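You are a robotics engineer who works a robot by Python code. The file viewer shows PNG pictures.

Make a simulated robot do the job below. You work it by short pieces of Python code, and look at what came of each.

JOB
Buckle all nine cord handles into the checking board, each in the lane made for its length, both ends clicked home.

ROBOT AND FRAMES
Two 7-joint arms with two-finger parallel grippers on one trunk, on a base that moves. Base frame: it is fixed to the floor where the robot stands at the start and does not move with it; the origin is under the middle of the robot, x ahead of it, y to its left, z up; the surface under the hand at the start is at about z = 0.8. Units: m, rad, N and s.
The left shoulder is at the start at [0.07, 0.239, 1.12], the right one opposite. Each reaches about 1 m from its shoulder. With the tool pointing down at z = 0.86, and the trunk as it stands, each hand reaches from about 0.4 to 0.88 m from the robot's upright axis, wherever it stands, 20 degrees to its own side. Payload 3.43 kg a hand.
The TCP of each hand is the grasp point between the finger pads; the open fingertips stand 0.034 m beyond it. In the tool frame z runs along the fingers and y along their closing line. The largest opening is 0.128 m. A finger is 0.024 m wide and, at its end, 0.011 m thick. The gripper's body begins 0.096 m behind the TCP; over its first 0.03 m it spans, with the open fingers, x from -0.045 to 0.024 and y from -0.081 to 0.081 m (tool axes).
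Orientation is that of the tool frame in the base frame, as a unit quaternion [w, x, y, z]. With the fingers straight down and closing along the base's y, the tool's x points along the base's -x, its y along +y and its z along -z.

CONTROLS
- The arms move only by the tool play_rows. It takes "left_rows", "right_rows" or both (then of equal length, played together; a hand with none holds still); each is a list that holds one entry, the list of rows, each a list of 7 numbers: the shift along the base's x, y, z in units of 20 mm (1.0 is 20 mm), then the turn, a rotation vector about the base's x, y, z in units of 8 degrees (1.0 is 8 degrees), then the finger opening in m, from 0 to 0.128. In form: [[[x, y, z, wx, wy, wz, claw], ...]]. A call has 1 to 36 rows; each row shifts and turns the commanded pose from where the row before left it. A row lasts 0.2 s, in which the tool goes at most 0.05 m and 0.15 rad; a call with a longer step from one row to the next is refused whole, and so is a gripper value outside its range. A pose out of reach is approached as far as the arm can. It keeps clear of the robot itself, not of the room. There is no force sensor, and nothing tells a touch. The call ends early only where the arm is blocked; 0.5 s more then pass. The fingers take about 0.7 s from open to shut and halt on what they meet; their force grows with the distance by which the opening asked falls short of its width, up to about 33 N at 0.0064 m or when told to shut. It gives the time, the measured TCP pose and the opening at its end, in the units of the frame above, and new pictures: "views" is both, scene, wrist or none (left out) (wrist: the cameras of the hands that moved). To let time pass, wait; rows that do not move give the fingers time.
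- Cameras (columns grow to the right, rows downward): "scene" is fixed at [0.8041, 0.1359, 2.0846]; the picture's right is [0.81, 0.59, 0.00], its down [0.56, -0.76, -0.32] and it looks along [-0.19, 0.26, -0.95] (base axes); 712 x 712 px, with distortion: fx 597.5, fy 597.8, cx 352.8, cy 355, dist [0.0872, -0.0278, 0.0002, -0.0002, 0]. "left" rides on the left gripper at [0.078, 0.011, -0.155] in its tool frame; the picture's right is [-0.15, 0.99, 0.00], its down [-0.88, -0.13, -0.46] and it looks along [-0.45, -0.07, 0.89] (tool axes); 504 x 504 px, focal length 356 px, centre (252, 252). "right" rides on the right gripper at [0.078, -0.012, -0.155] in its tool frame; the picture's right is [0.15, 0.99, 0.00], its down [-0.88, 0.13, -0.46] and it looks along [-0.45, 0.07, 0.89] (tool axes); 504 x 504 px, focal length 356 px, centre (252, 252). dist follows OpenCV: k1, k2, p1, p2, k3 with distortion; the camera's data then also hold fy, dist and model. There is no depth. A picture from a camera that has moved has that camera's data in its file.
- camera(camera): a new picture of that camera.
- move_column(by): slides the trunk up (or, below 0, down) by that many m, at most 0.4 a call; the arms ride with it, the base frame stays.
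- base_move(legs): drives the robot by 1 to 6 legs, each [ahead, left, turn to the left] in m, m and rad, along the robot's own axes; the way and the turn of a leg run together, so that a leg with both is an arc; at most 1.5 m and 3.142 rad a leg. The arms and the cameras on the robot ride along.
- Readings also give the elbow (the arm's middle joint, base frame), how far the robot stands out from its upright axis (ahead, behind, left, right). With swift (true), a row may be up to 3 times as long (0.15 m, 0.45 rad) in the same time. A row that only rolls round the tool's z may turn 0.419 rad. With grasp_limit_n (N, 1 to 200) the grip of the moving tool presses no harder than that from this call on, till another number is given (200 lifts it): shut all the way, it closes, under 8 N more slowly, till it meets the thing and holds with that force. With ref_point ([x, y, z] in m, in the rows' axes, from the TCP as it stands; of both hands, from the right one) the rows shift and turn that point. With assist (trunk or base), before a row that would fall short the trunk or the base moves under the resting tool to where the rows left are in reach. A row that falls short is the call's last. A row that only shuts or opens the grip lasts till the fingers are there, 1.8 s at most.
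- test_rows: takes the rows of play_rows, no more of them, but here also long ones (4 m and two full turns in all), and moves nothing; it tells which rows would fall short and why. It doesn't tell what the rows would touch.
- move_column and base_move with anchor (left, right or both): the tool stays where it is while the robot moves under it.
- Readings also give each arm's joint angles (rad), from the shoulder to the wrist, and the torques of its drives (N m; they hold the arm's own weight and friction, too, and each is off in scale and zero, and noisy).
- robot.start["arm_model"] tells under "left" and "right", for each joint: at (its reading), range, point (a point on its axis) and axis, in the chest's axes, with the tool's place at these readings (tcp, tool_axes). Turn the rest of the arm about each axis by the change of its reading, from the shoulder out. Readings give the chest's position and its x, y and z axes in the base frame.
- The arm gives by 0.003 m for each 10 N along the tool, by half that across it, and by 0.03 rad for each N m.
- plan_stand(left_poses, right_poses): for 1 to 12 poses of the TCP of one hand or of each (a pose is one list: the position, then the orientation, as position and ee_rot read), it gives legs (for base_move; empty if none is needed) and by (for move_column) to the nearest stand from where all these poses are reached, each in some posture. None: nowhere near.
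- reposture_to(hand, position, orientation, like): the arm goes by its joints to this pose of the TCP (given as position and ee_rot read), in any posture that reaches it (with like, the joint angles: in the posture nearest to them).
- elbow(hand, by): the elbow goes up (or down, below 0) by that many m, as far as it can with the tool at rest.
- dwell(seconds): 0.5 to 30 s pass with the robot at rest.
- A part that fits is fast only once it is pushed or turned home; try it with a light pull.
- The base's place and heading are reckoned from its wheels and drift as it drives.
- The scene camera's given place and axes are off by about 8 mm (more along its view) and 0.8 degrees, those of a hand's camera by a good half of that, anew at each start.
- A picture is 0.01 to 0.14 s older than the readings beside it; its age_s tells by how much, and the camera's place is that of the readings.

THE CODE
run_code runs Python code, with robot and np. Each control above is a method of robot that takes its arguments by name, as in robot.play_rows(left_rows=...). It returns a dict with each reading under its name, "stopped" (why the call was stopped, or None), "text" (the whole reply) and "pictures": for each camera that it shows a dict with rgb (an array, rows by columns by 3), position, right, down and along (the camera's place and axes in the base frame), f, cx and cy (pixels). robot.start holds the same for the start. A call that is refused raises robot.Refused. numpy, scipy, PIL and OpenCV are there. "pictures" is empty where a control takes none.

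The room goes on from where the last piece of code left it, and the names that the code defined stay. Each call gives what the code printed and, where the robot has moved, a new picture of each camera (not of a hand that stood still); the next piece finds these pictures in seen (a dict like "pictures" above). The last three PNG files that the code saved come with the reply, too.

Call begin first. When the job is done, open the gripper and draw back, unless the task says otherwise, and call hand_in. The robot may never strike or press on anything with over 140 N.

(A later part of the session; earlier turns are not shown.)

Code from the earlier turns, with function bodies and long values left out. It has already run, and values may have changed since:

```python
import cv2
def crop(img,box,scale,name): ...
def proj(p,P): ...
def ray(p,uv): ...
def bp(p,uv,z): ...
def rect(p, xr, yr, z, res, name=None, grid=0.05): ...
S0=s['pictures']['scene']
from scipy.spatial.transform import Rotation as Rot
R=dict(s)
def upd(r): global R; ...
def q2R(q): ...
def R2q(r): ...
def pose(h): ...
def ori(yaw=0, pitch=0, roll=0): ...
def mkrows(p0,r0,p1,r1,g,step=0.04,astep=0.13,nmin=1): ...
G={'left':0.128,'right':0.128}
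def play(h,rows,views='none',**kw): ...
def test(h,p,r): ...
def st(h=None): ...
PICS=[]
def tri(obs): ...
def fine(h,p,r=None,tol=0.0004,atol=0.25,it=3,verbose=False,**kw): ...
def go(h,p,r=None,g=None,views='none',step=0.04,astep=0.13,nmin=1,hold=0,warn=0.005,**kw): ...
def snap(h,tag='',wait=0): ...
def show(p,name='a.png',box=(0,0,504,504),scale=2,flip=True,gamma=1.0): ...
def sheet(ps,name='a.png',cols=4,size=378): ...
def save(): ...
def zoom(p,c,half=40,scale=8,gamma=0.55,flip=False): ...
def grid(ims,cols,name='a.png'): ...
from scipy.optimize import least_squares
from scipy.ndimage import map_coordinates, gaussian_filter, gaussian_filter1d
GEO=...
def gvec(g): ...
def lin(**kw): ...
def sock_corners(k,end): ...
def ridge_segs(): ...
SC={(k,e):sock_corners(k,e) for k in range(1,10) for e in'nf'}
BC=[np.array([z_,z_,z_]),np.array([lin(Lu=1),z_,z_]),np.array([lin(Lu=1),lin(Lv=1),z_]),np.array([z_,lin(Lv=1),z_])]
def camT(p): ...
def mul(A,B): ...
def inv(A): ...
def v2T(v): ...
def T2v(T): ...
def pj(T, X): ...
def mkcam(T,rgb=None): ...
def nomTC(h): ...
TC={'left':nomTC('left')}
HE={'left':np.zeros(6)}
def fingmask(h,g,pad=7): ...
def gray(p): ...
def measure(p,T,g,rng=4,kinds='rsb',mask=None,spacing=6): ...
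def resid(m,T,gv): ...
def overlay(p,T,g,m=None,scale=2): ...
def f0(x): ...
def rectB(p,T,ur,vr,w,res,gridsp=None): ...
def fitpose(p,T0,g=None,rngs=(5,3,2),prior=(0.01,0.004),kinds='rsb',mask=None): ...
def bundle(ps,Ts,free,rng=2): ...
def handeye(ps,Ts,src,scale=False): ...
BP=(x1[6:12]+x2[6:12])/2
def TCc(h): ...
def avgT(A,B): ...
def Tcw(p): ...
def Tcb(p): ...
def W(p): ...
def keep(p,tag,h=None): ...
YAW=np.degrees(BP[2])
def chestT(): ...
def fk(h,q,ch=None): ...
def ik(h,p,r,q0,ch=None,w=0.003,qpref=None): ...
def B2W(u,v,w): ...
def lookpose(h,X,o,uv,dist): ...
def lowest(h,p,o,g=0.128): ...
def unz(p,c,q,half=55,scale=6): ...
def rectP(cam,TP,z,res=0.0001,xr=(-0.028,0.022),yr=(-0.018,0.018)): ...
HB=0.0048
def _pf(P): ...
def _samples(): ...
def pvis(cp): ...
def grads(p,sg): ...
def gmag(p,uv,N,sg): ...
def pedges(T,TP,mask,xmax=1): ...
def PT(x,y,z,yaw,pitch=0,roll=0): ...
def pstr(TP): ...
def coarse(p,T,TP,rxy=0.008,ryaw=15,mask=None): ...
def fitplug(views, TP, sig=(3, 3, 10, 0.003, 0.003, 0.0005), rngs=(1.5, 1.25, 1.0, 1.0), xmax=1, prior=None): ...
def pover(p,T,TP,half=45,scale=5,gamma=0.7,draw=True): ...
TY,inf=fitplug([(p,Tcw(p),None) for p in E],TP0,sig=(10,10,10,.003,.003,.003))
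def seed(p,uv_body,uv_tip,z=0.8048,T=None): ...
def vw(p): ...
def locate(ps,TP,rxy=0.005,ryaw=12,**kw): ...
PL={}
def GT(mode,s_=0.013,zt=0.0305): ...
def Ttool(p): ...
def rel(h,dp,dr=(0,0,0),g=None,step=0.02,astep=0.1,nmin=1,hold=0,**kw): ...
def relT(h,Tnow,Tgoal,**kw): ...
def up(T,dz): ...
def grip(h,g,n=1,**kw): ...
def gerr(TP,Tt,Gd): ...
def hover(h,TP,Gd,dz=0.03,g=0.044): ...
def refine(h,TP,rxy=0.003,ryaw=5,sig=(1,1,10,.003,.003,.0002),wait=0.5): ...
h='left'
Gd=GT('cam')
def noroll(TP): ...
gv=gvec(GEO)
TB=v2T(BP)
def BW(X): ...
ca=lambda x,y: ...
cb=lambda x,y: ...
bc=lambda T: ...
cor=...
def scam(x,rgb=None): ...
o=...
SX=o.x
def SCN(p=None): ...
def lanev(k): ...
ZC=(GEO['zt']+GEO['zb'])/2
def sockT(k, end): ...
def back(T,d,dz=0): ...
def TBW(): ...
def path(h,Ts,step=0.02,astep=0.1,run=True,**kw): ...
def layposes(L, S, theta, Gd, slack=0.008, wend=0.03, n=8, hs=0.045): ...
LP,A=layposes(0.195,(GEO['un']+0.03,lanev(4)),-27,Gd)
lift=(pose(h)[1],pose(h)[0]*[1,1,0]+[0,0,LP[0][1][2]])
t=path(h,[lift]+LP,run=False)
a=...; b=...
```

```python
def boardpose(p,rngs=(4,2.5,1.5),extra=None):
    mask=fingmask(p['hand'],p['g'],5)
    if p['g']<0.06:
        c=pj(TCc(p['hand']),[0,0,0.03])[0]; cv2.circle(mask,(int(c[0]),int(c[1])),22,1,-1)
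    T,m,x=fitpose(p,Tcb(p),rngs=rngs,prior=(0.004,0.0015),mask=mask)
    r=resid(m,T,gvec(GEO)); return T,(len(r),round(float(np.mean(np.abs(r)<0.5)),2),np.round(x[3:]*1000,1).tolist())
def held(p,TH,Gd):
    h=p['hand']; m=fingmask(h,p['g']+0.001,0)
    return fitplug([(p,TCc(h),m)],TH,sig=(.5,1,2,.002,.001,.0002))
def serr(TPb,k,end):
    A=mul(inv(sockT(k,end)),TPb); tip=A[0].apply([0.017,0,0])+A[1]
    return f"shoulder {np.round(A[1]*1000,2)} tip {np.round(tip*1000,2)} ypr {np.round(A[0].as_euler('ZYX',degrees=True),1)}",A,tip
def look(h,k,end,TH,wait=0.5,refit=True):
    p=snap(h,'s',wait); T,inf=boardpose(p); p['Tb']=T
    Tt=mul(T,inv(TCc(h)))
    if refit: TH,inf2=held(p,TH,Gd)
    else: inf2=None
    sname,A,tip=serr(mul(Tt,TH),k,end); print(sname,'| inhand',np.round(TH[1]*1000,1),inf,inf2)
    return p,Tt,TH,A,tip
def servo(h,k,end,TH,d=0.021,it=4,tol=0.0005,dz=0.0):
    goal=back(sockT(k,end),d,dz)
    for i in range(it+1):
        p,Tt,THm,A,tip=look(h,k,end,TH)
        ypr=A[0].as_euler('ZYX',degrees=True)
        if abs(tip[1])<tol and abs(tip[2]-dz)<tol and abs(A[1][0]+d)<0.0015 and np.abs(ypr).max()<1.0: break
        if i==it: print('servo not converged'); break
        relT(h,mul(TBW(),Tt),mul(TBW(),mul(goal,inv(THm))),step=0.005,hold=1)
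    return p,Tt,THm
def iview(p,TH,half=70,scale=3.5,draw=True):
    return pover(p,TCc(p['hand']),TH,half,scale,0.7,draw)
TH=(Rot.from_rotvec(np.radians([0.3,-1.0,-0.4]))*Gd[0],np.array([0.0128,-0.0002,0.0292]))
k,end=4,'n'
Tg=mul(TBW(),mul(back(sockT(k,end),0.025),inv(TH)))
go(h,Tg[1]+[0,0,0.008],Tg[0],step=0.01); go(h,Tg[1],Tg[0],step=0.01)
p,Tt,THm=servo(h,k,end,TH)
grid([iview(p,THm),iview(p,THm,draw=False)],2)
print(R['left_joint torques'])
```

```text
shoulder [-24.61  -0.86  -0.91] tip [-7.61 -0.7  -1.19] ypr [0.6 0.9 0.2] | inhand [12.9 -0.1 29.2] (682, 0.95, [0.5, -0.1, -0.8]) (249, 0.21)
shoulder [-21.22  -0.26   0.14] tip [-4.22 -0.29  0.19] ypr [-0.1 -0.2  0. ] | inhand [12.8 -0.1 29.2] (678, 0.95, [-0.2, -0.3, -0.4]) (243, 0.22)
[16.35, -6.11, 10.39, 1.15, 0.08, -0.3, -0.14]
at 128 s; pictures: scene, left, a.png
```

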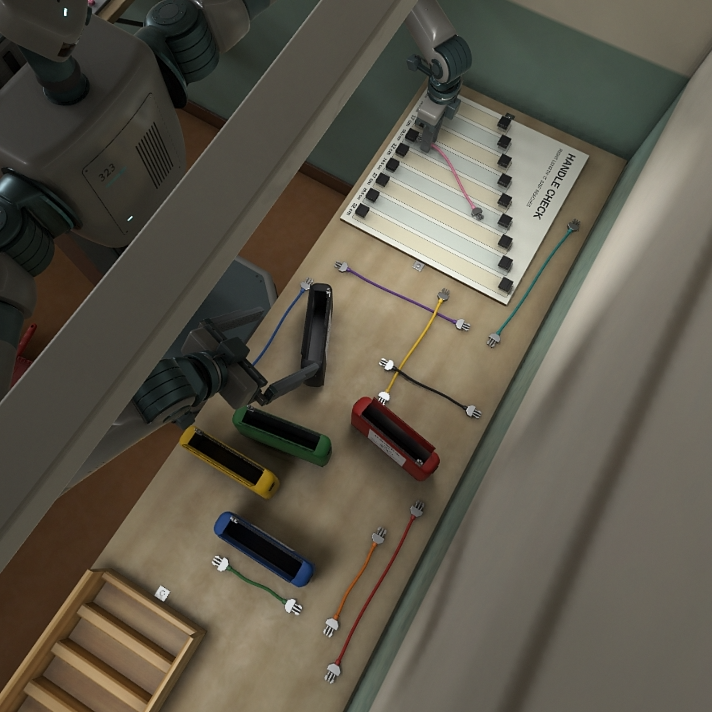

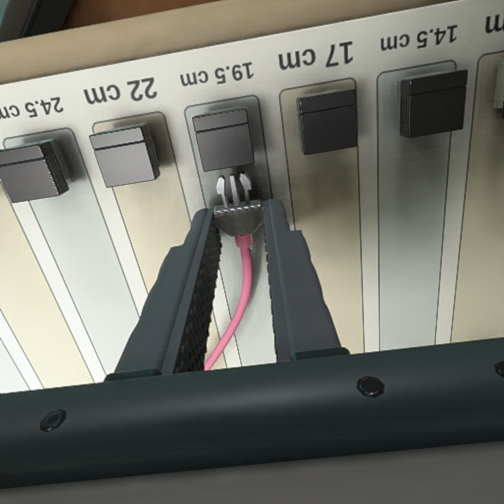

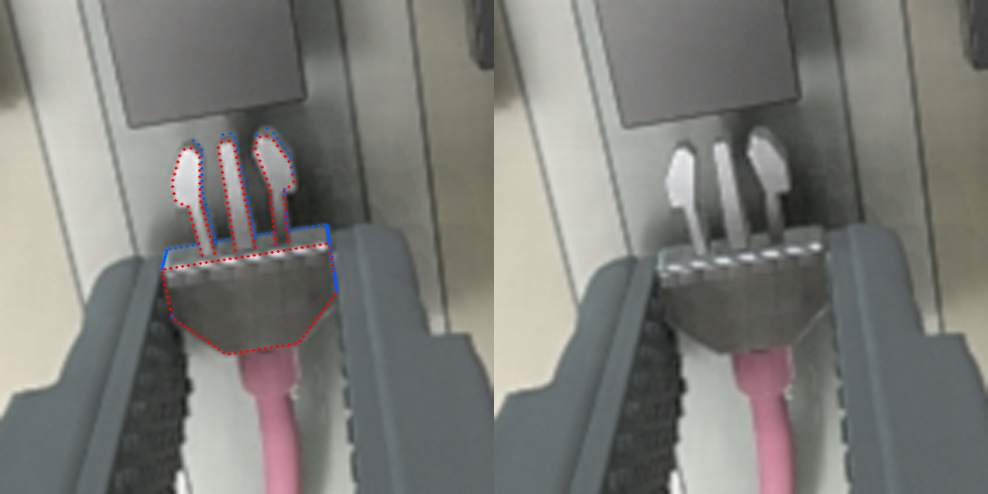

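```python
def axis(k,end): return TBW()[0].apply(sockT(k,end)[0].apply([1,0,0]))
def jac(h):
    q=np.array(R[h+'_joint angles']); E0,_=fk(h,q); J=[]
    for i in range(7):
        d=q.copy(); d[i]+=1e-4; E1,_=fk(h,d); J.append((E1[1]+E1[0].apply([0,0,.03])-E0[1]-E0[0].apply([0,0,.03]))/1e-4)
    return np.array(J)
def force(h,tau0):
    dt=np.array(R[h+'_joint torques'])-tau0; w=np.array([1,1,1,1,4,4,4.])
    return np.round(TBW()[0].inv().apply(np.linalg.lstsq(jac(h)*w[:,None],dt*w,rcond=None)[0]),1)
tau0=np.array(R['left_joint torques']); ims=[]; tot=0
for d in (0.008,0.004,0.003,0.003):
    rel(h,axis(k,end)*d,step=0.002); tot+=d
    p,Tt,_,A,tip=look(h,k,end,THm,refit=False); print('  cmd',round(tot*1000-21.2,1),'F',force(h,tau0))
    ims.append(iview(p,THm,45,4,False))
    if A[1][0]<tot-0.0212-0.003: break
grid(ims,4)
```

```text
shoulder [-14.1   -0.41  -0.03] tip [ 2.9  -0.45 -0.02] ypr [-0.1 -0.  -0. ] | inhand [12.8 -0.1 29.2] (641, 0.88, [-0.6, -0.3, -1.1]) None
  cmd -13.2 F [-1.5  0.   0.7]
shoulder [-11.77  -0.09  -0.06] tip [ 5.23 -0.14 -0.14] ypr [-0.2  0.3 -0. ] | inhand [12.8 -0.1 29.2] (627, 0.89, [0.3, 0.2, -0.1]) None
  cmd -9.2 F [-4.2 -0.3 -3.4]
shoulder [-7.66 -0.29 -0.08] tip [ 9.34 -0.32 -0.12] ypr [-0.1  0.2  0. ] | inhand [12.8 -0.1 29.2] (617, 0.93, [0.4, 0.6, -0.1]) None
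  cmd -6.2 F [-3.6  0.6 -3.3]
shoulder [-6.33 -0.2   0.06] tip [10.67 -0.25 -0.11] ypr [-0.2  0.6 -0. ] | inhand [12.8 -0.1 29.2] (633, 0.91, [0.8, -0.4, -0.8]) None
  cmd -3.2 F [-7.  -0.4 -3.1]
at 133 s; pictures: scene, left, a.png
```

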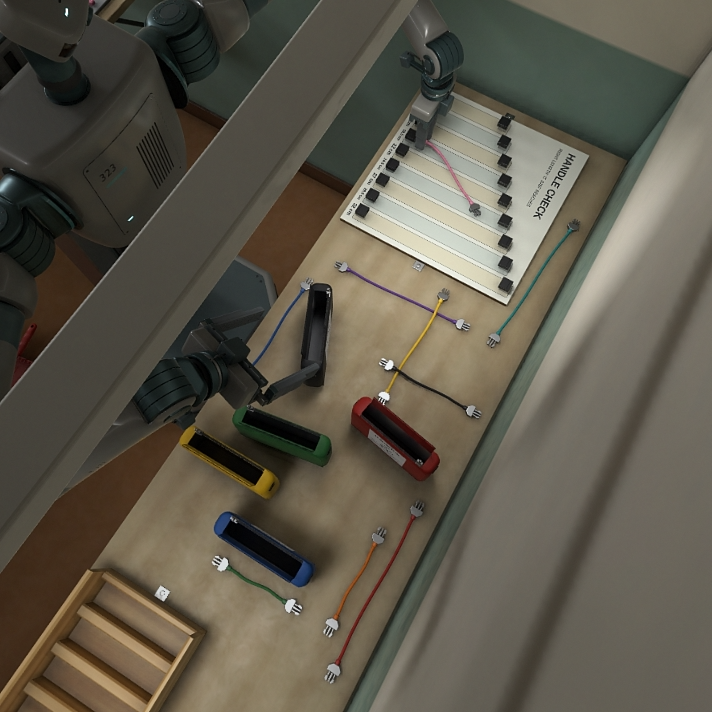

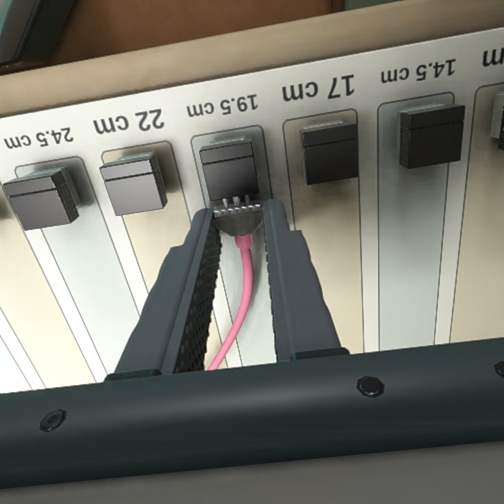

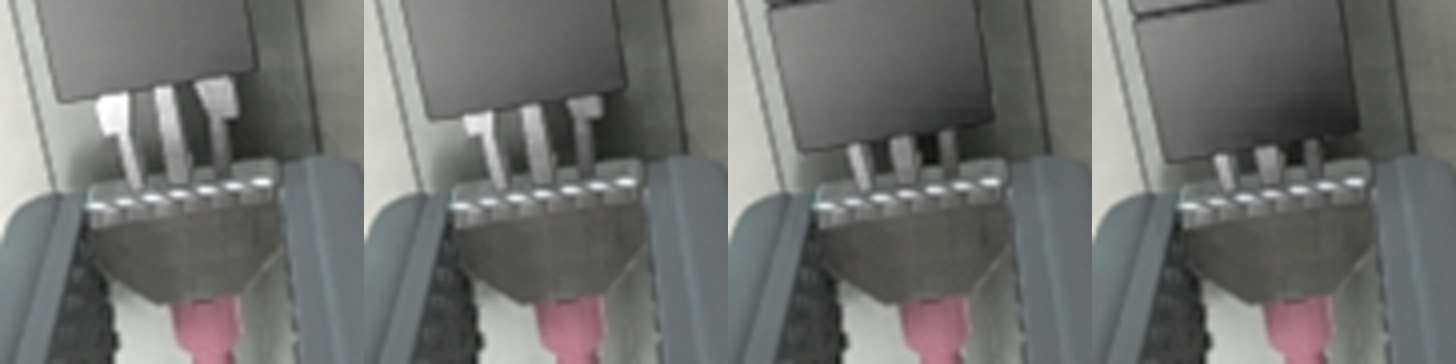

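```python
ims=[]
for i in range(6):
    d=0.002
    rel(h,axis(k,end)*d,step=0.002,hold=1); tot+=d
    p,Tt,_,A,tip=look(h,k,end,THm,refit=False); Fv=force(h,tau0); print('  cmd',round(tot*1000-21.2,1),'F',Fv)
    ims.append(iview(p,THm,45,4,False))
    if A[1][0]>-0.0002 or np.linalg.norm(Fv)>35: break
grid(ims,3)
```

```text
shoulder [-5.89 -0.24  0.07] tip [11.11 -0.28 -0.14] ypr [-0.2  0.7  0.1] | inhand [12.8 -0.1 29.2] (632, 0.93, [0.3, -0.0, -1.1]) None
  cmd -1.2 F [-8.4  0.5 -6.5]
shoulder [-5.09 -0.17  0.25] tip [11.91 -0.24 -0.06] ypr [-0.3  1.  -0. ] | inhand [12.8 -0.1 29.2] (639, 0.92, [-0.0, -0.1, -0.1]) None
  cmd 0.8 F [-11.2  -0.5  -5.2]
shoulder [-4.28 -0.    0.33] tip [12.72 -0.08 -0.04] ypr [-0.3  1.2 -0. ] | inhand [12.8 -0.1 29.2] (635, 0.92, [0.6, -0.1, -0.1]) None
  cmd 2.8 F [-13.1   0.   -8.5]
shoulder [-0.62 -0.05  0.17] tip [16.38 -0.1  -0.08] ypr [-0.2  0.9  0. ] | inhand [12.8 -0.1 29.2] (622, 0.93, [0.5, 0.1, 0.2]) None
  cmd 4.8 F [-10.3   0.1  -7.7]
shoulder [-0.45 -0.11  0.23] tip [16.54 -0.16 -0.11] ypr [-0.2  1.1  0. ] | inhand [12.8 -0.1 29.2] (628, 0.93, [0.1, 0.1, -0.8]) None
  cmd 6.8 F [-12.7   0.9  -9.1]
shoulder [ 0.24 -0.21  0.29] tip [17.24 -0.25 -0.12] ypr [-0.1  1.4 -0.1] | inhand [12.8 -0.1 29.2] (629, 0.92, [-0.2, 0.3, -0.0]) None
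  cmd 8.8 F [-15.   -0.6 -10.4]
at 139 s; pictures: scene, left, a.png
```

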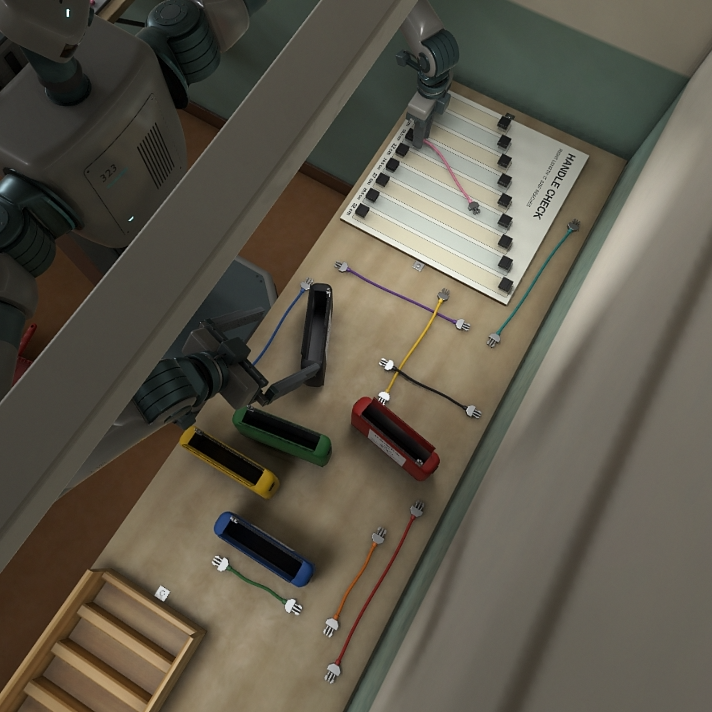

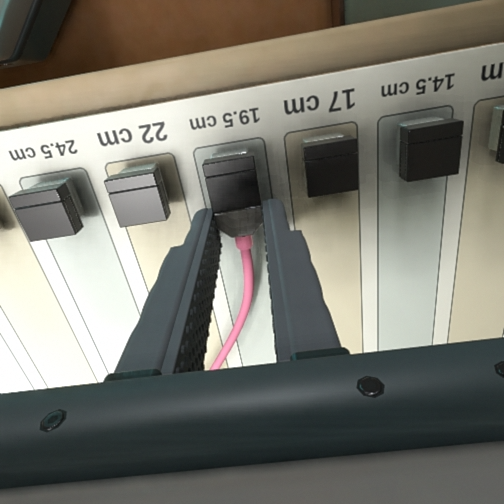

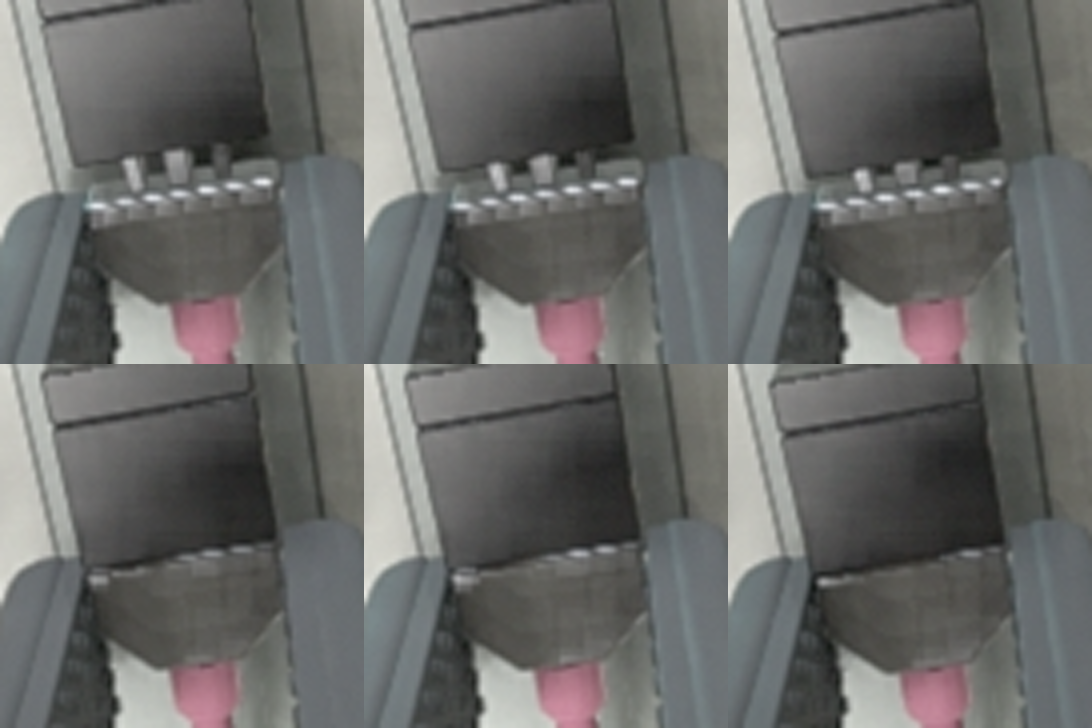

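```python
ims=[]
for d in (0.003,0.002,-0.008,-0.006,-0.004,-0.003):
    rel(h,axis(k,end)*d,step=0.002,hold=1); tot+=d
    p,Tt,_,A,tip=look(h,k,end,THm,refit=False); Fv=force(h,tau0); print('  cmd',round(tot*1000-21.2,1),'F',Fv)
    ims.append(iview(p,THm,45,4,False))
grid(ims,3)
```

```text
shoulder [ 0.3  -0.19  0.31] tip [17.29 -0.2  -0.23] ypr [-0.   1.8 -0.2] | inhand [12.8 -0.1 29.2] (631, 0.92, [0.1, 0.2, 0.1]) None
  cmd 11.8 F [-19.4  -1.3 -12.8]
shoulder [ 0.33 -0.18  0.33] tip [17.32 -0.14 -0.3 ] ypr [ 0.1  2.1 -0.2] | inhand [12.8 -0.1 29.2] (640, 0.93, [0.2, 0.6, -0.0]) None
  cmd 13.8 F [-23.7  -1.4 -14. ]
shoulder [ 0.32 -0.21  0.19] tip [17.31 -0.15 -0.14] ypr [ 0.2  1.1 -0. ] | inhand [12.8 -0.1 29.2] (628, 0.92, [-0.2, 0.0, 0.1]) None
  cmd 5.8 F [-10.3  -1.   -7.8]
shoulder [ 0.22 -0.2  -0.01] tip [17.22 -0.16  0.01] ypr [ 0.1 -0.1 -0. ] | inhand [12.8 -0.1 29.2] (615, 0.91, [0.4, 0.6, -0.5]) None
  cmd -0.2 F [ 0.5 -1.5 -0.2]
shoulder [ 0.09 -0.18 -0.18] tip [17.09 -0.19  0.1 ] ypr [-0.  -0.9 -0.1] | inhand [12.8 -0.1 29.2] (601, 0.91, [-0.4, -0.3, -0.2]) None
  cmd -4.2 F [ 8.4 -1.3  3.7]
shoulder [-1.88 -0.08 -0.28] tip [15.11 -0.1   0.03] ypr [-0.1 -1.1 -0.1] | inhand [12.8 -0.1 29.2] (613, 0.91, [-0.3, -0.2, -0.6]) None
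  cmd -7.2 F [ 9.2 -1.2  5.2]
at 147 s; pictures: scene, left, a.png
```

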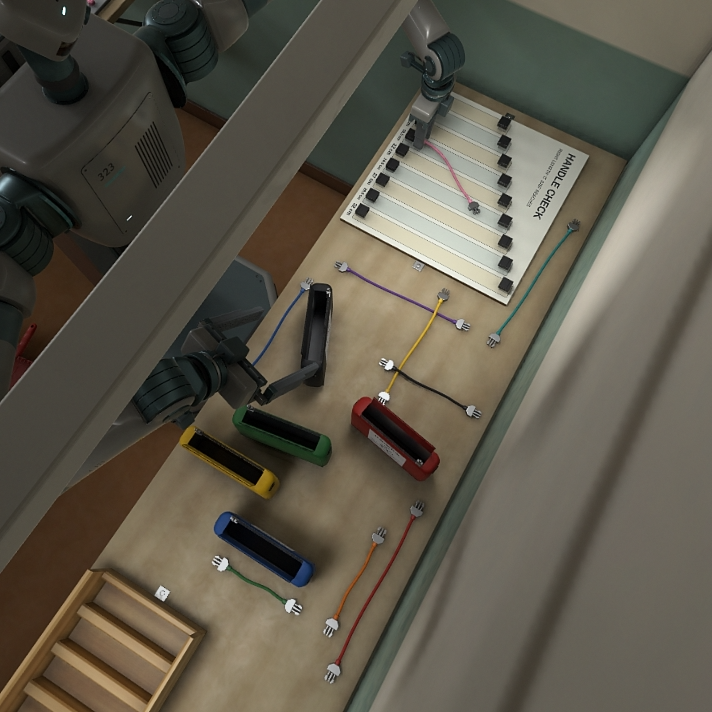

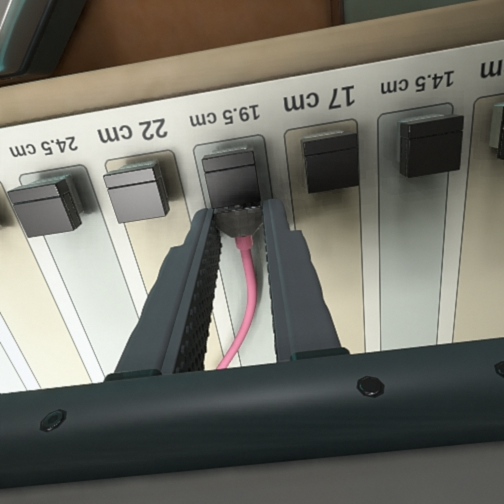

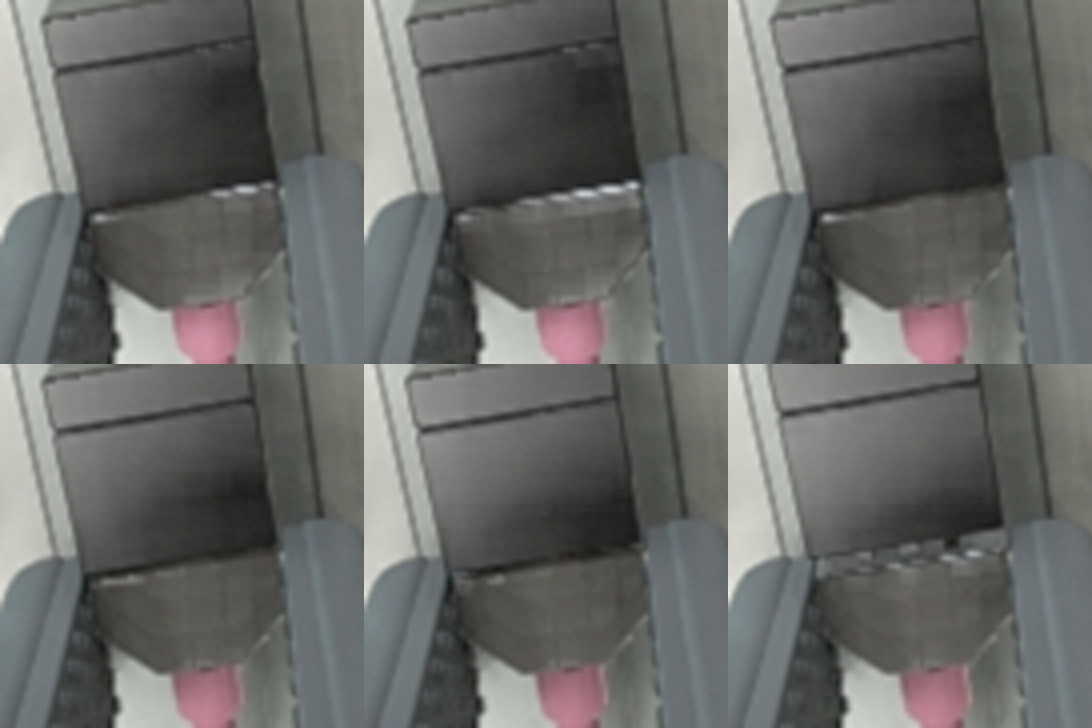

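```python
ims=[]
for d in (-0.002,-0.002,-0.002):
    rel(h,axis(k,end)*d,step=0.002,hold=1); tot+=d
    p,Tt,_,A,tip=look(h,k,end,THm,refit=False); Fv=force(h,tau0); print('  cmd',round(tot*1000-21.2,1),'F',Fv)
    ims.append(iview(p,THm,45,4,False))
    if A[1][0]<-0.006: break
grid(ims,3)
```

```text
shoulder [-9.    0.4  -0.11] tip [ 8.    0.38 -0.02] ypr [-0.1 -0.3 -0. ] | inhand [12.8 -0.1 29.2] (616, 0.88, [-0.3, -0.1, -1.9]) None
  cmd -9.2 F [1.7 0.2 1.2]
at 149 s; pictures: scene, left, a.png
```

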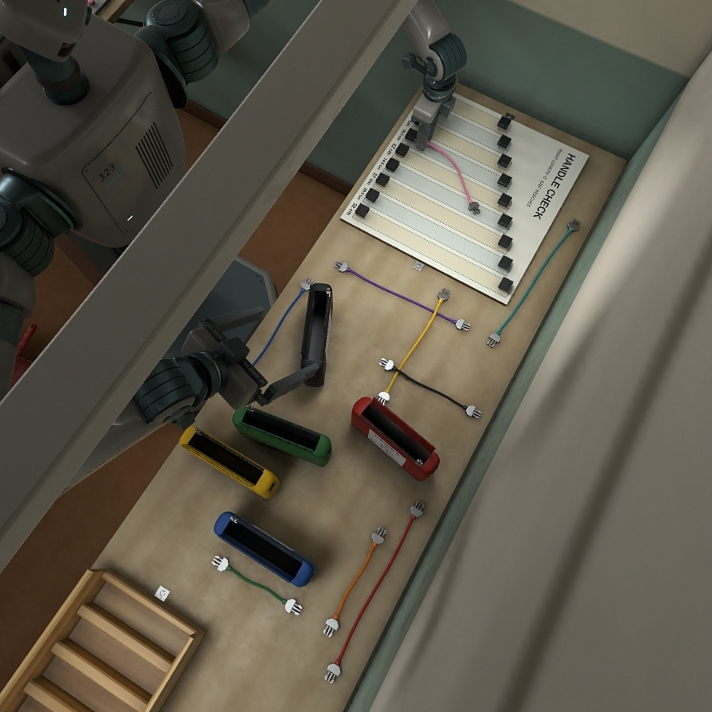

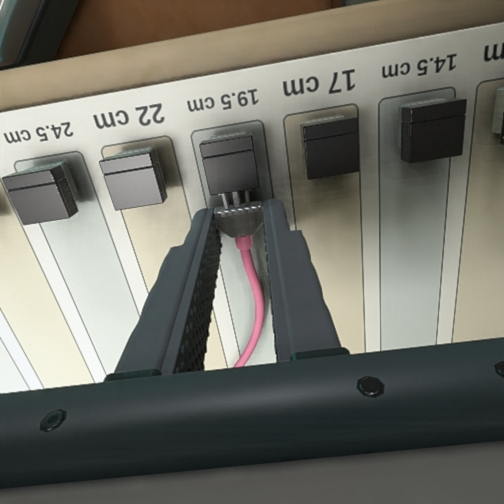

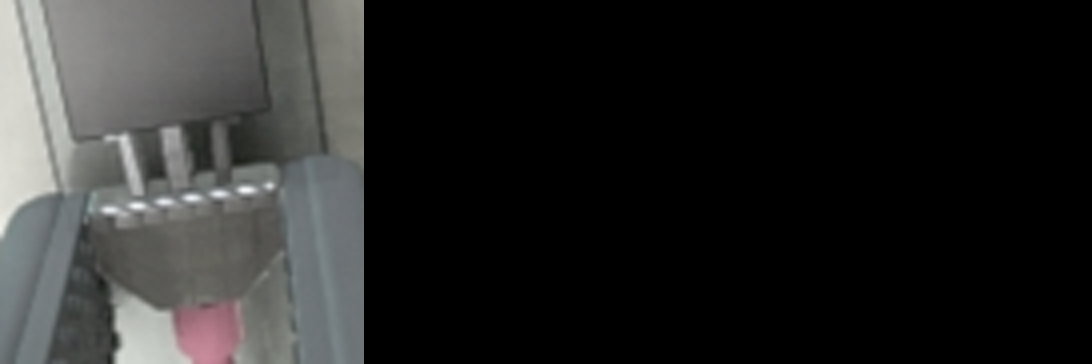

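```python
sp=[p for p in PICS if p['tag']=='s']
c=pj(TCc(h),THm[1])[0]; print(c,len(sp))
# back edge of body and shoulder line, in tool x (mm), on the plane of the plug's top
xs=np.arange(-0.028,0.010,0.0001)
prof=[]
for p in sp:
    row=0
    for y in (-0.002,-0.001,0,0.001,0.002):
        P=THm[0].apply(np.c_[xs,np.full_like(xs,y),np.full_like(xs,HB)])+THm[1]; uv=pj(TCc(h),P)
        row=row+np.stack([map_coordinates(p['rgb'][...,i].astype(float),[uv[:,1],uv[:,0]],order=3) for i in range(3)],1)/5
    red=row[:,0]-row[:,1]; sel=(xs>-0.018)&(xs<-0.012); g_=-np.gradient(gaussian_filter1d(red,3))
    print(round(xs[sel][g_[sel].argmax()]*1000,1),end=' ')
    prof.append(row)
ims=[rectP(mkcam(TCc(h),sp[i]['rgb']),THm,HB,0.0001,(-0.022,0.014),(-0.018,0.018)) for i in (1,8,9,10,11,13,15,16)]
grid([(255*(i/255.)**0.6).astype(np.uint8) for i in ims],4)
```

```text
[236.8108 204.9303] 19
-15.6 -15.5 -15.6 -15.5 -15.5 -15.5 -15.5 -15.5 -15.6 -15.5 -15.7 -16.2 -16.2 -16.2 -16.2 -16.3 -16.2 -16.2 -16.2
at 149 s; pictures: a.png
```

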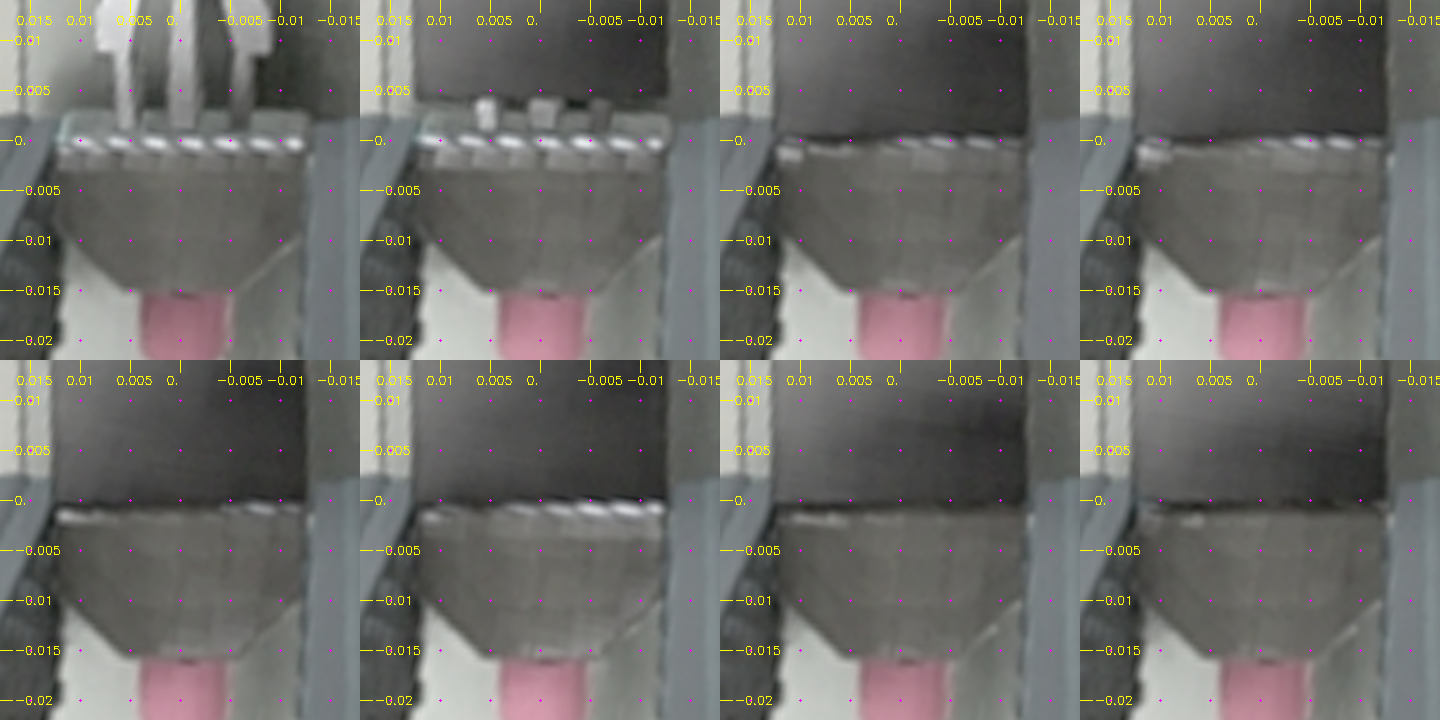

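```python
THm=(THm[0],THm[1]-[0.0006,0,0]); ims=[]
for d in (0.006,0.004,0.002,0.002,0.002,0.002):
    rel(h,axis(k,end)*d,step=0.002,hold=1); tot+=d
    p,Tt,_,A,tip=look(h,k,end,THm,refit=False); Fv=force(h,tau0); print('  cmd',round(tot*1000-21.2,1),'F',Fv,np.round(np.array(R['left_joint torques'])-tau0,2))
    if A[1][0]>-0.0012: break
rel(h,-axis(k,end)*(tot-0.0212),step=0.002); tot=0.0212
grip(h,0.036)
def seat(p,k,end,T=None):
    if T is None: T,inf=boardpose(p)
    im=rectP(mkcam(T,p['rgb']),sockT(k,end),HB,0.0001,(-0.026,0.012),(-0.018,0.018))
    return (255*(im/255.)**0.6).astype(np.uint8)
def backedge(p,k,end,T=None):
    if T is None: T,inf=boardpose(p)
    S_=sockT(k,end); xs=np.arange(-0.024,-0.008,0.00005); row=0
    for y in np.linspace(-0.002,0.002,7):
        uv=pj(T,S_[0].apply(np.c_[xs,np.full_like(xs,y),np.full_like(xs,HB)])+S_[1])
        row=row+np.stack([map_coordinates(p['rgb'][...,i].astype(float),[uv[:,1],uv[:,0]],order=3) for i in range(3)],1)/7
    ch=row-row.mean(1,keepdims=True); g_=np.linalg.norm(np.gradient(gaussian_filter1d(ch,5,axis=0),axis=0),axis=1)
    return round(xs[20:-20][g_[20:-20].argmax()]*1000,2)
p=snap(h,'seat',0.5); print(backedge(p,k,end)); ims=[seat(p,k,end)]; P_a=p
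grid(ims,1)
```

```text
shoulder [-6.63  0.52  0.07] tip [10.37  0.44 -0.  ] ypr [-0.3  0.3 -0.2] | inhand [12.2 -0.1 29.2] (644, 0.91, [0.3, -0.8, 0.1]) None
  cmd -3.2 F [-5.5 -0.2 -0.9] [-2.88  3.75 -1.48  1.91  0.56 -1.16  0.05]
shoulder [-5.25  0.54  0.4 ] tip [11.75  0.44  0.21] ypr [-0.3  0.7 -0.2] | inhand [12.2 -0.1 29.2] (643, 0.91, [-0.0, -0.3, -0.5]) None
  cmd 0.8 F [-9.5  0.4 -5.5] [-5.91  5.45 -4.79  1.99  0.87 -2.17  0.03]
shoulder [-4.37  0.66  0.54] tip [12.63  0.56  0.27] ypr [-0.4  0.9 -0.2] | inhand [12.2 -0.1 29.2] (648, 0.91, [-0.2, -0.5, -0.3]) None
  cmd 2.8 F [-12.1   0.3  -6.6] [-7.42  7.77 -5.77  2.77  1.2  -2.67 -0.01]
shoulder [-4.08  0.67  0.69] tip [12.92  0.56  0.38] ypr [-0.4  1.  -0.2] | inhand [12.2 -0.1 29.2] (640, 0.91, [0.2, -0.2, 0.1]) None
  cmd 4.8 F [-13.3   0.2  -6.7] [-7.76  8.59 -6.41  3.15  1.33 -2.93  0.  ]
shoulder [-0.42  0.52  0.51] tip [16.58  0.44  0.28] ypr [-0.3  0.8 -0.2] | inhand [12.2 -0.1 29.2] (627, 0.91, [-0.3, -0.5, -1.0]) None
  cmd 6.8 F [-11.    0.3  -5.9] [-6.55  7.36 -5.29  2.54  1.08 -2.39 -0.06]
-16.4
at 157 s; pictures: scene, left, a.png
```

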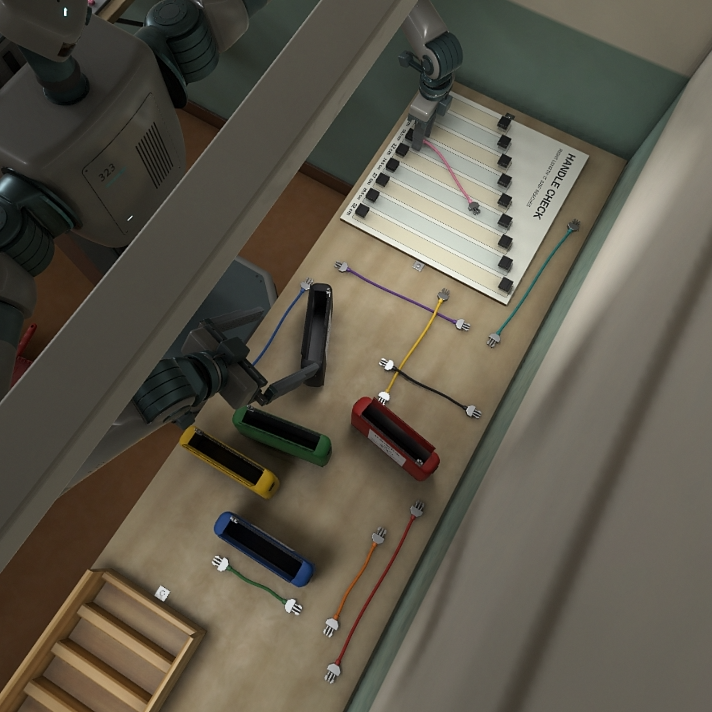

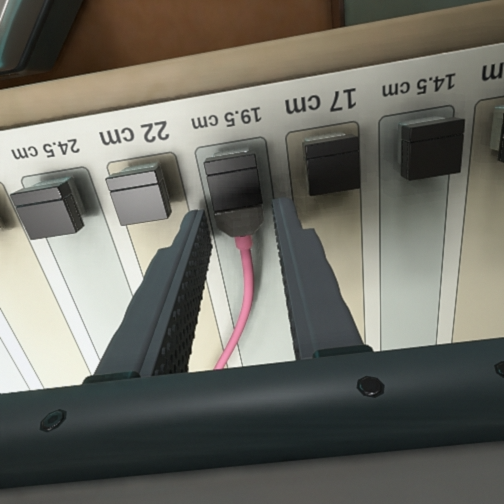

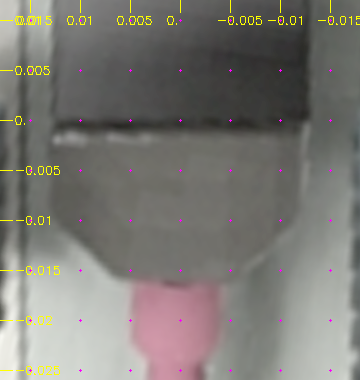

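```python
rel(h,-axis(k,end)*0.018,step=0.005)
print(grip(h,0.0095))
p=snap(h,'seat',0.5); T,_=boardpose(p); print(backedge(p,k,end,T),mul(inv(sockT(k,end)),mul(T,inv(TCc(h))))[1]); ims=[seat(p,k,end,T)]
tau0=np.array(R['left_joint torques'])
for d in (0.008,0.005,0.005,0.004,0.004):
    rel(h,axis(k,end)*d,step=0.002,hold=1)
    p=snap(h,'seat',0.5); T,_=boardpose(p); Fv=force(h,tau0)
    print(backedge(p,k,end,T),mul(inv(sockT(k,end)),mul(T,inv(TCc(h))))[1],Fv,R['left_opening']); ims+=[seat(p,k,end,T)]
    if np.linalg.norm(Fv)>38: break
grid(ims,3)
```

```text
0.0099
-16.25 [-0.0315  0.0004  0.0292]
-16.15 [-0.0288  0.0008  0.0291] [-9.3  0.1 -5.2] 0.0098
-15.95 [-0.0278  0.0006  0.0298] [-17.2  -0.1  -9.1] 0.0098
-15.85 [-0.0272  0.0006  0.0302] [-25.1   1.2 -14.7] 0.0098
-15.9 [-0.0268  0.0007  0.0306] [-30.7  -0.1 -19.5] 0.0098
-15.95 [-0.0264  0.0007  0.0309] [-37.   -0.3 -21.9] 0.0098
at 166 s; pictures: scene, left, a.png
```

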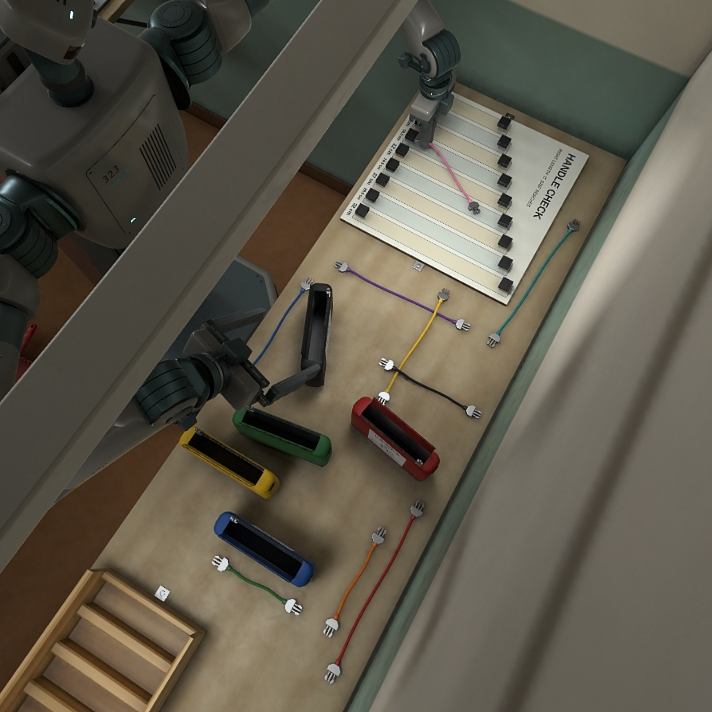

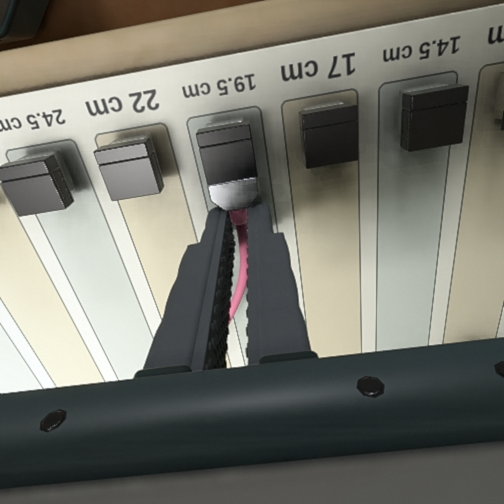

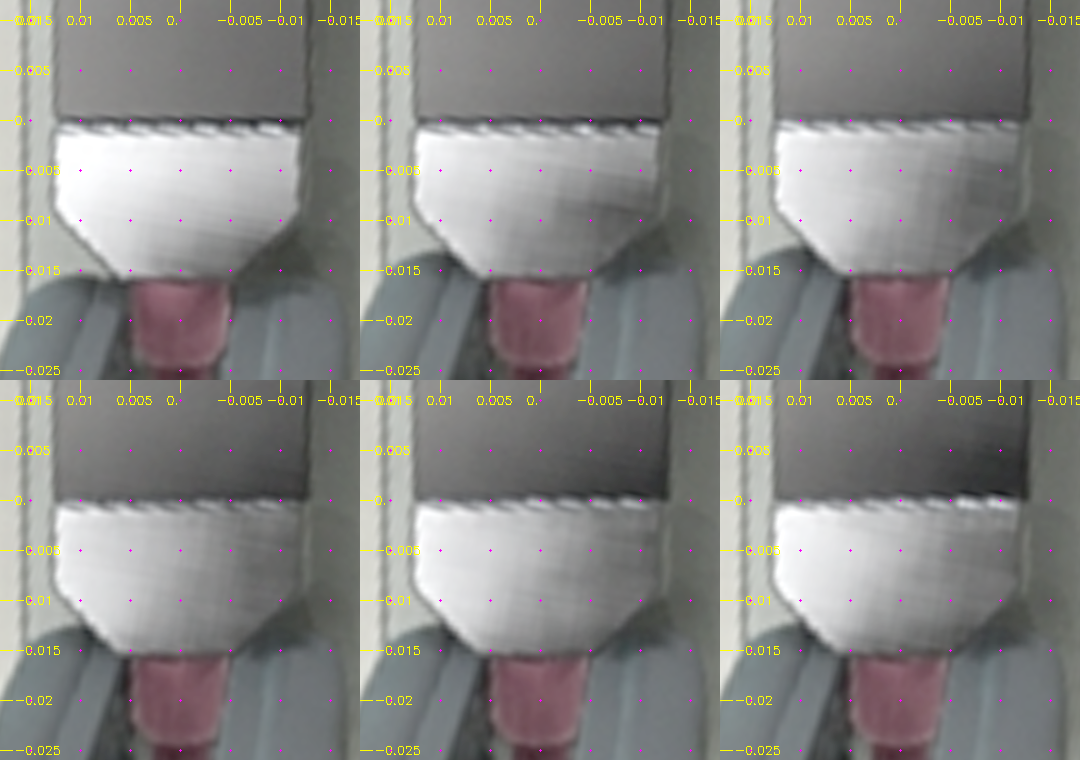

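```python
rel(h,-axis(k,end)*0.026,step=0.004)
p=snap(h,'seat',0.5); T,_=boardpose(p); print(backedge(p,k,end,T),mul(inv(sockT(k,end)),mul(T,inv(TCc(h))))[1],force(h,tau0)); ims=[seat(p,k,end,T)]
grip(h,0.036)
rel(h,axis(k,end)*0.0175,step=0.005)
p=snap(h,'seat',0.5); T,_=boardpose(p); Tt=mul(T,inv(TCc(h))); print(backedge(p,k,end,T),mul(inv(sockT(k,end)),Tt)[1]); ims+=[seat(p,k,end,T)]
print(grip(h,0.0)); upd(robot.dwell(seconds=0.5))
tau0=np.array(R['left_joint torques'])
for d in (0.003,0.002,0.002,0.002,0.002,0.002):
    rel(h,-axis(k,end)*d,step=0.002,hold=1)
    p=snap(h,'seat',0.5); T,_=boardpose(p); Fv=force(h,tau0); be=backedge(p,k,end,T); xt=mul(inv(sockT(k,end)),mul(T,inv(TCc(h))))[1]
    print(be,xt,Fv,R['left_opening']); ims+=[seat(p,k,end,T)]
    if xt[0]<-0.020: break
grid(ims,4)
```

```text
-15.7 [-0.0313  0.0002  0.0284] [ 0.2 -0.   0.1]
-15.85 [-0.0141  0.      0.0284]
0.0246
-16.0 [-0.0144  0.0001  0.0284] [ 5.7 -0.5  6.2] 0.0246
-16.05 [-0.0146  0.0002  0.0283] [ 8.8 -1.1  7.1] 0.0246
-17.7 [-0.0164 -0.0003  0.0282] [ 9.5 -0.1  7.1] 0.0246
-10.2 [-0.0231 -0.0003  0.0286] [ 1.8 -1.   3.6] 0.0246
at 178 s; pictures: scene, left, a.png
```

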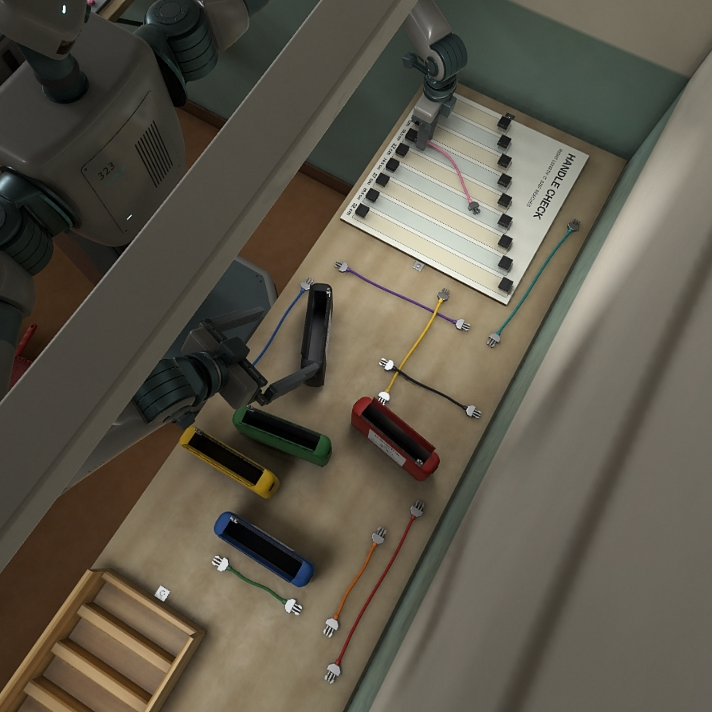

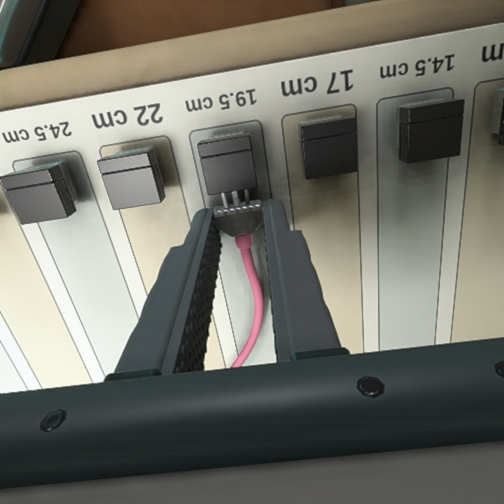

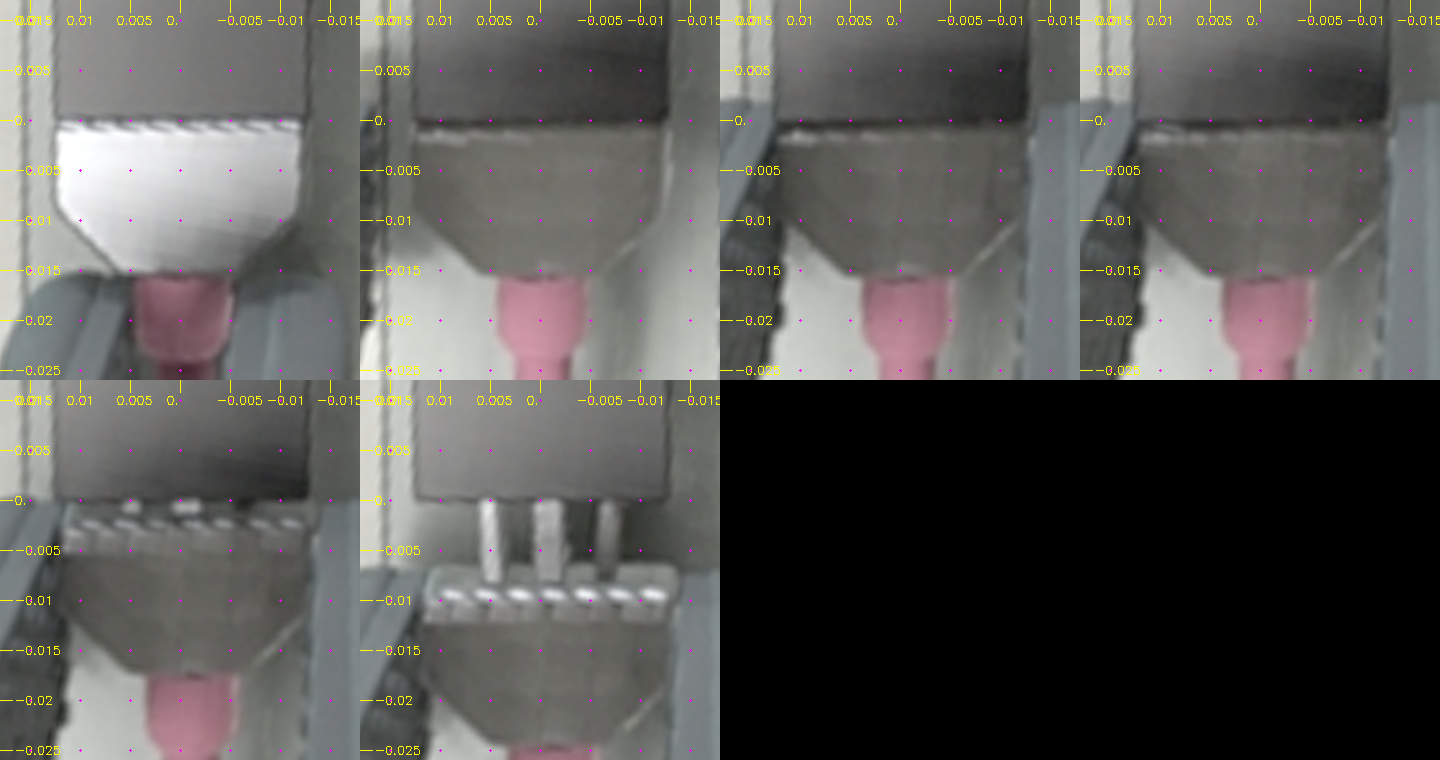

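```python
def push(h,k,end,TH,x0,maxover=0.016):
    # x0: present (unloaded) shoulder position along the socket axis
    ax=axis(k,end); tau0=np.array(R[h+'_joint torques']); cmd=x0; log=[]
    def stepto(x):
        nonlocal cmd
        rel(h,ax*(x-cmd),step=0.0025,hold=1); cmd=x
        p=snap(h,'s',0.5); T,inf=boardpose(p); _,A,tip=serr(mul(mul(T,inv(TCc(h))),TH),k,end); Fv=force(h,tau0)
        log.append(f"{cmd*1000:.0f}:{A[1][0]*1000:.1f}/{abs(Fv[0]):.0f}N"); return p,A,Fv
    if x0<-0.014:
        p,A,Fv=stepto(-0.011)
        if A[1][0]<-0.0145: print('push: held up at the mouth',log); return False,p,cmd
    p,A,Fv=stepto(0.002)
    if A[1][0]<-0.009: print('push: held up inside',log); return False,p,cmd
    while A[1][0]<-0.0015:
        if cmd>maxover: print('push: no click',log); return False,p,cmd
        p,A,Fv=stepto(cmd+0.0025)
    p,A,Fv=stepto(cmd+0.001)
    print('push',' '.join(log))
    rel(h,ax*(0.002-cmd),step=0.0025); grip(h,0.036)
    p=snap(h,'seat',0.5); T,_=boardpose(p); p['Tb']=T; print('back edge',backedge(p,k,end,T))
    return True,p,cmd
p=snap(h,'s'); THm,inf=fitplug([(p,TCc(h),fingmask(h,p['g']+.001,0))],(THm[0],np.array([0.0135,0,0.0285])),sig=(.5,1,2,.002,.001,.0002),xmax=0.006); print(pstr(THm),inf)
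p,Tt,_,A,tip=look(h,k,end,THm,refit=False)
ok,p,cmd=push(h,k,end,THm,A[1][0])
grid([seat(p,k,end)],1)
if ok: rel(h,[0,0,0.05],step=0.01)
```

```text
[13.1 -0.1 28.4] ypr [  -1.2   -2.9 -179.4] (116, 0.24)
shoulder [-8.93 -0.68  0.66] tip [ 8.07 -0.59  0.39] ypr [0.3 0.9 0.1] | inhand [13.1 -0.1 28.4] (597, 0.92, [0.6, -0.5, -0.1]) None
push 2:-4.9/12N 5:-4.0/14N 7:-0.1/12N 8:0.0/14N
back edge -16.3
at 188 s; pictures: scene, left, a.png
```

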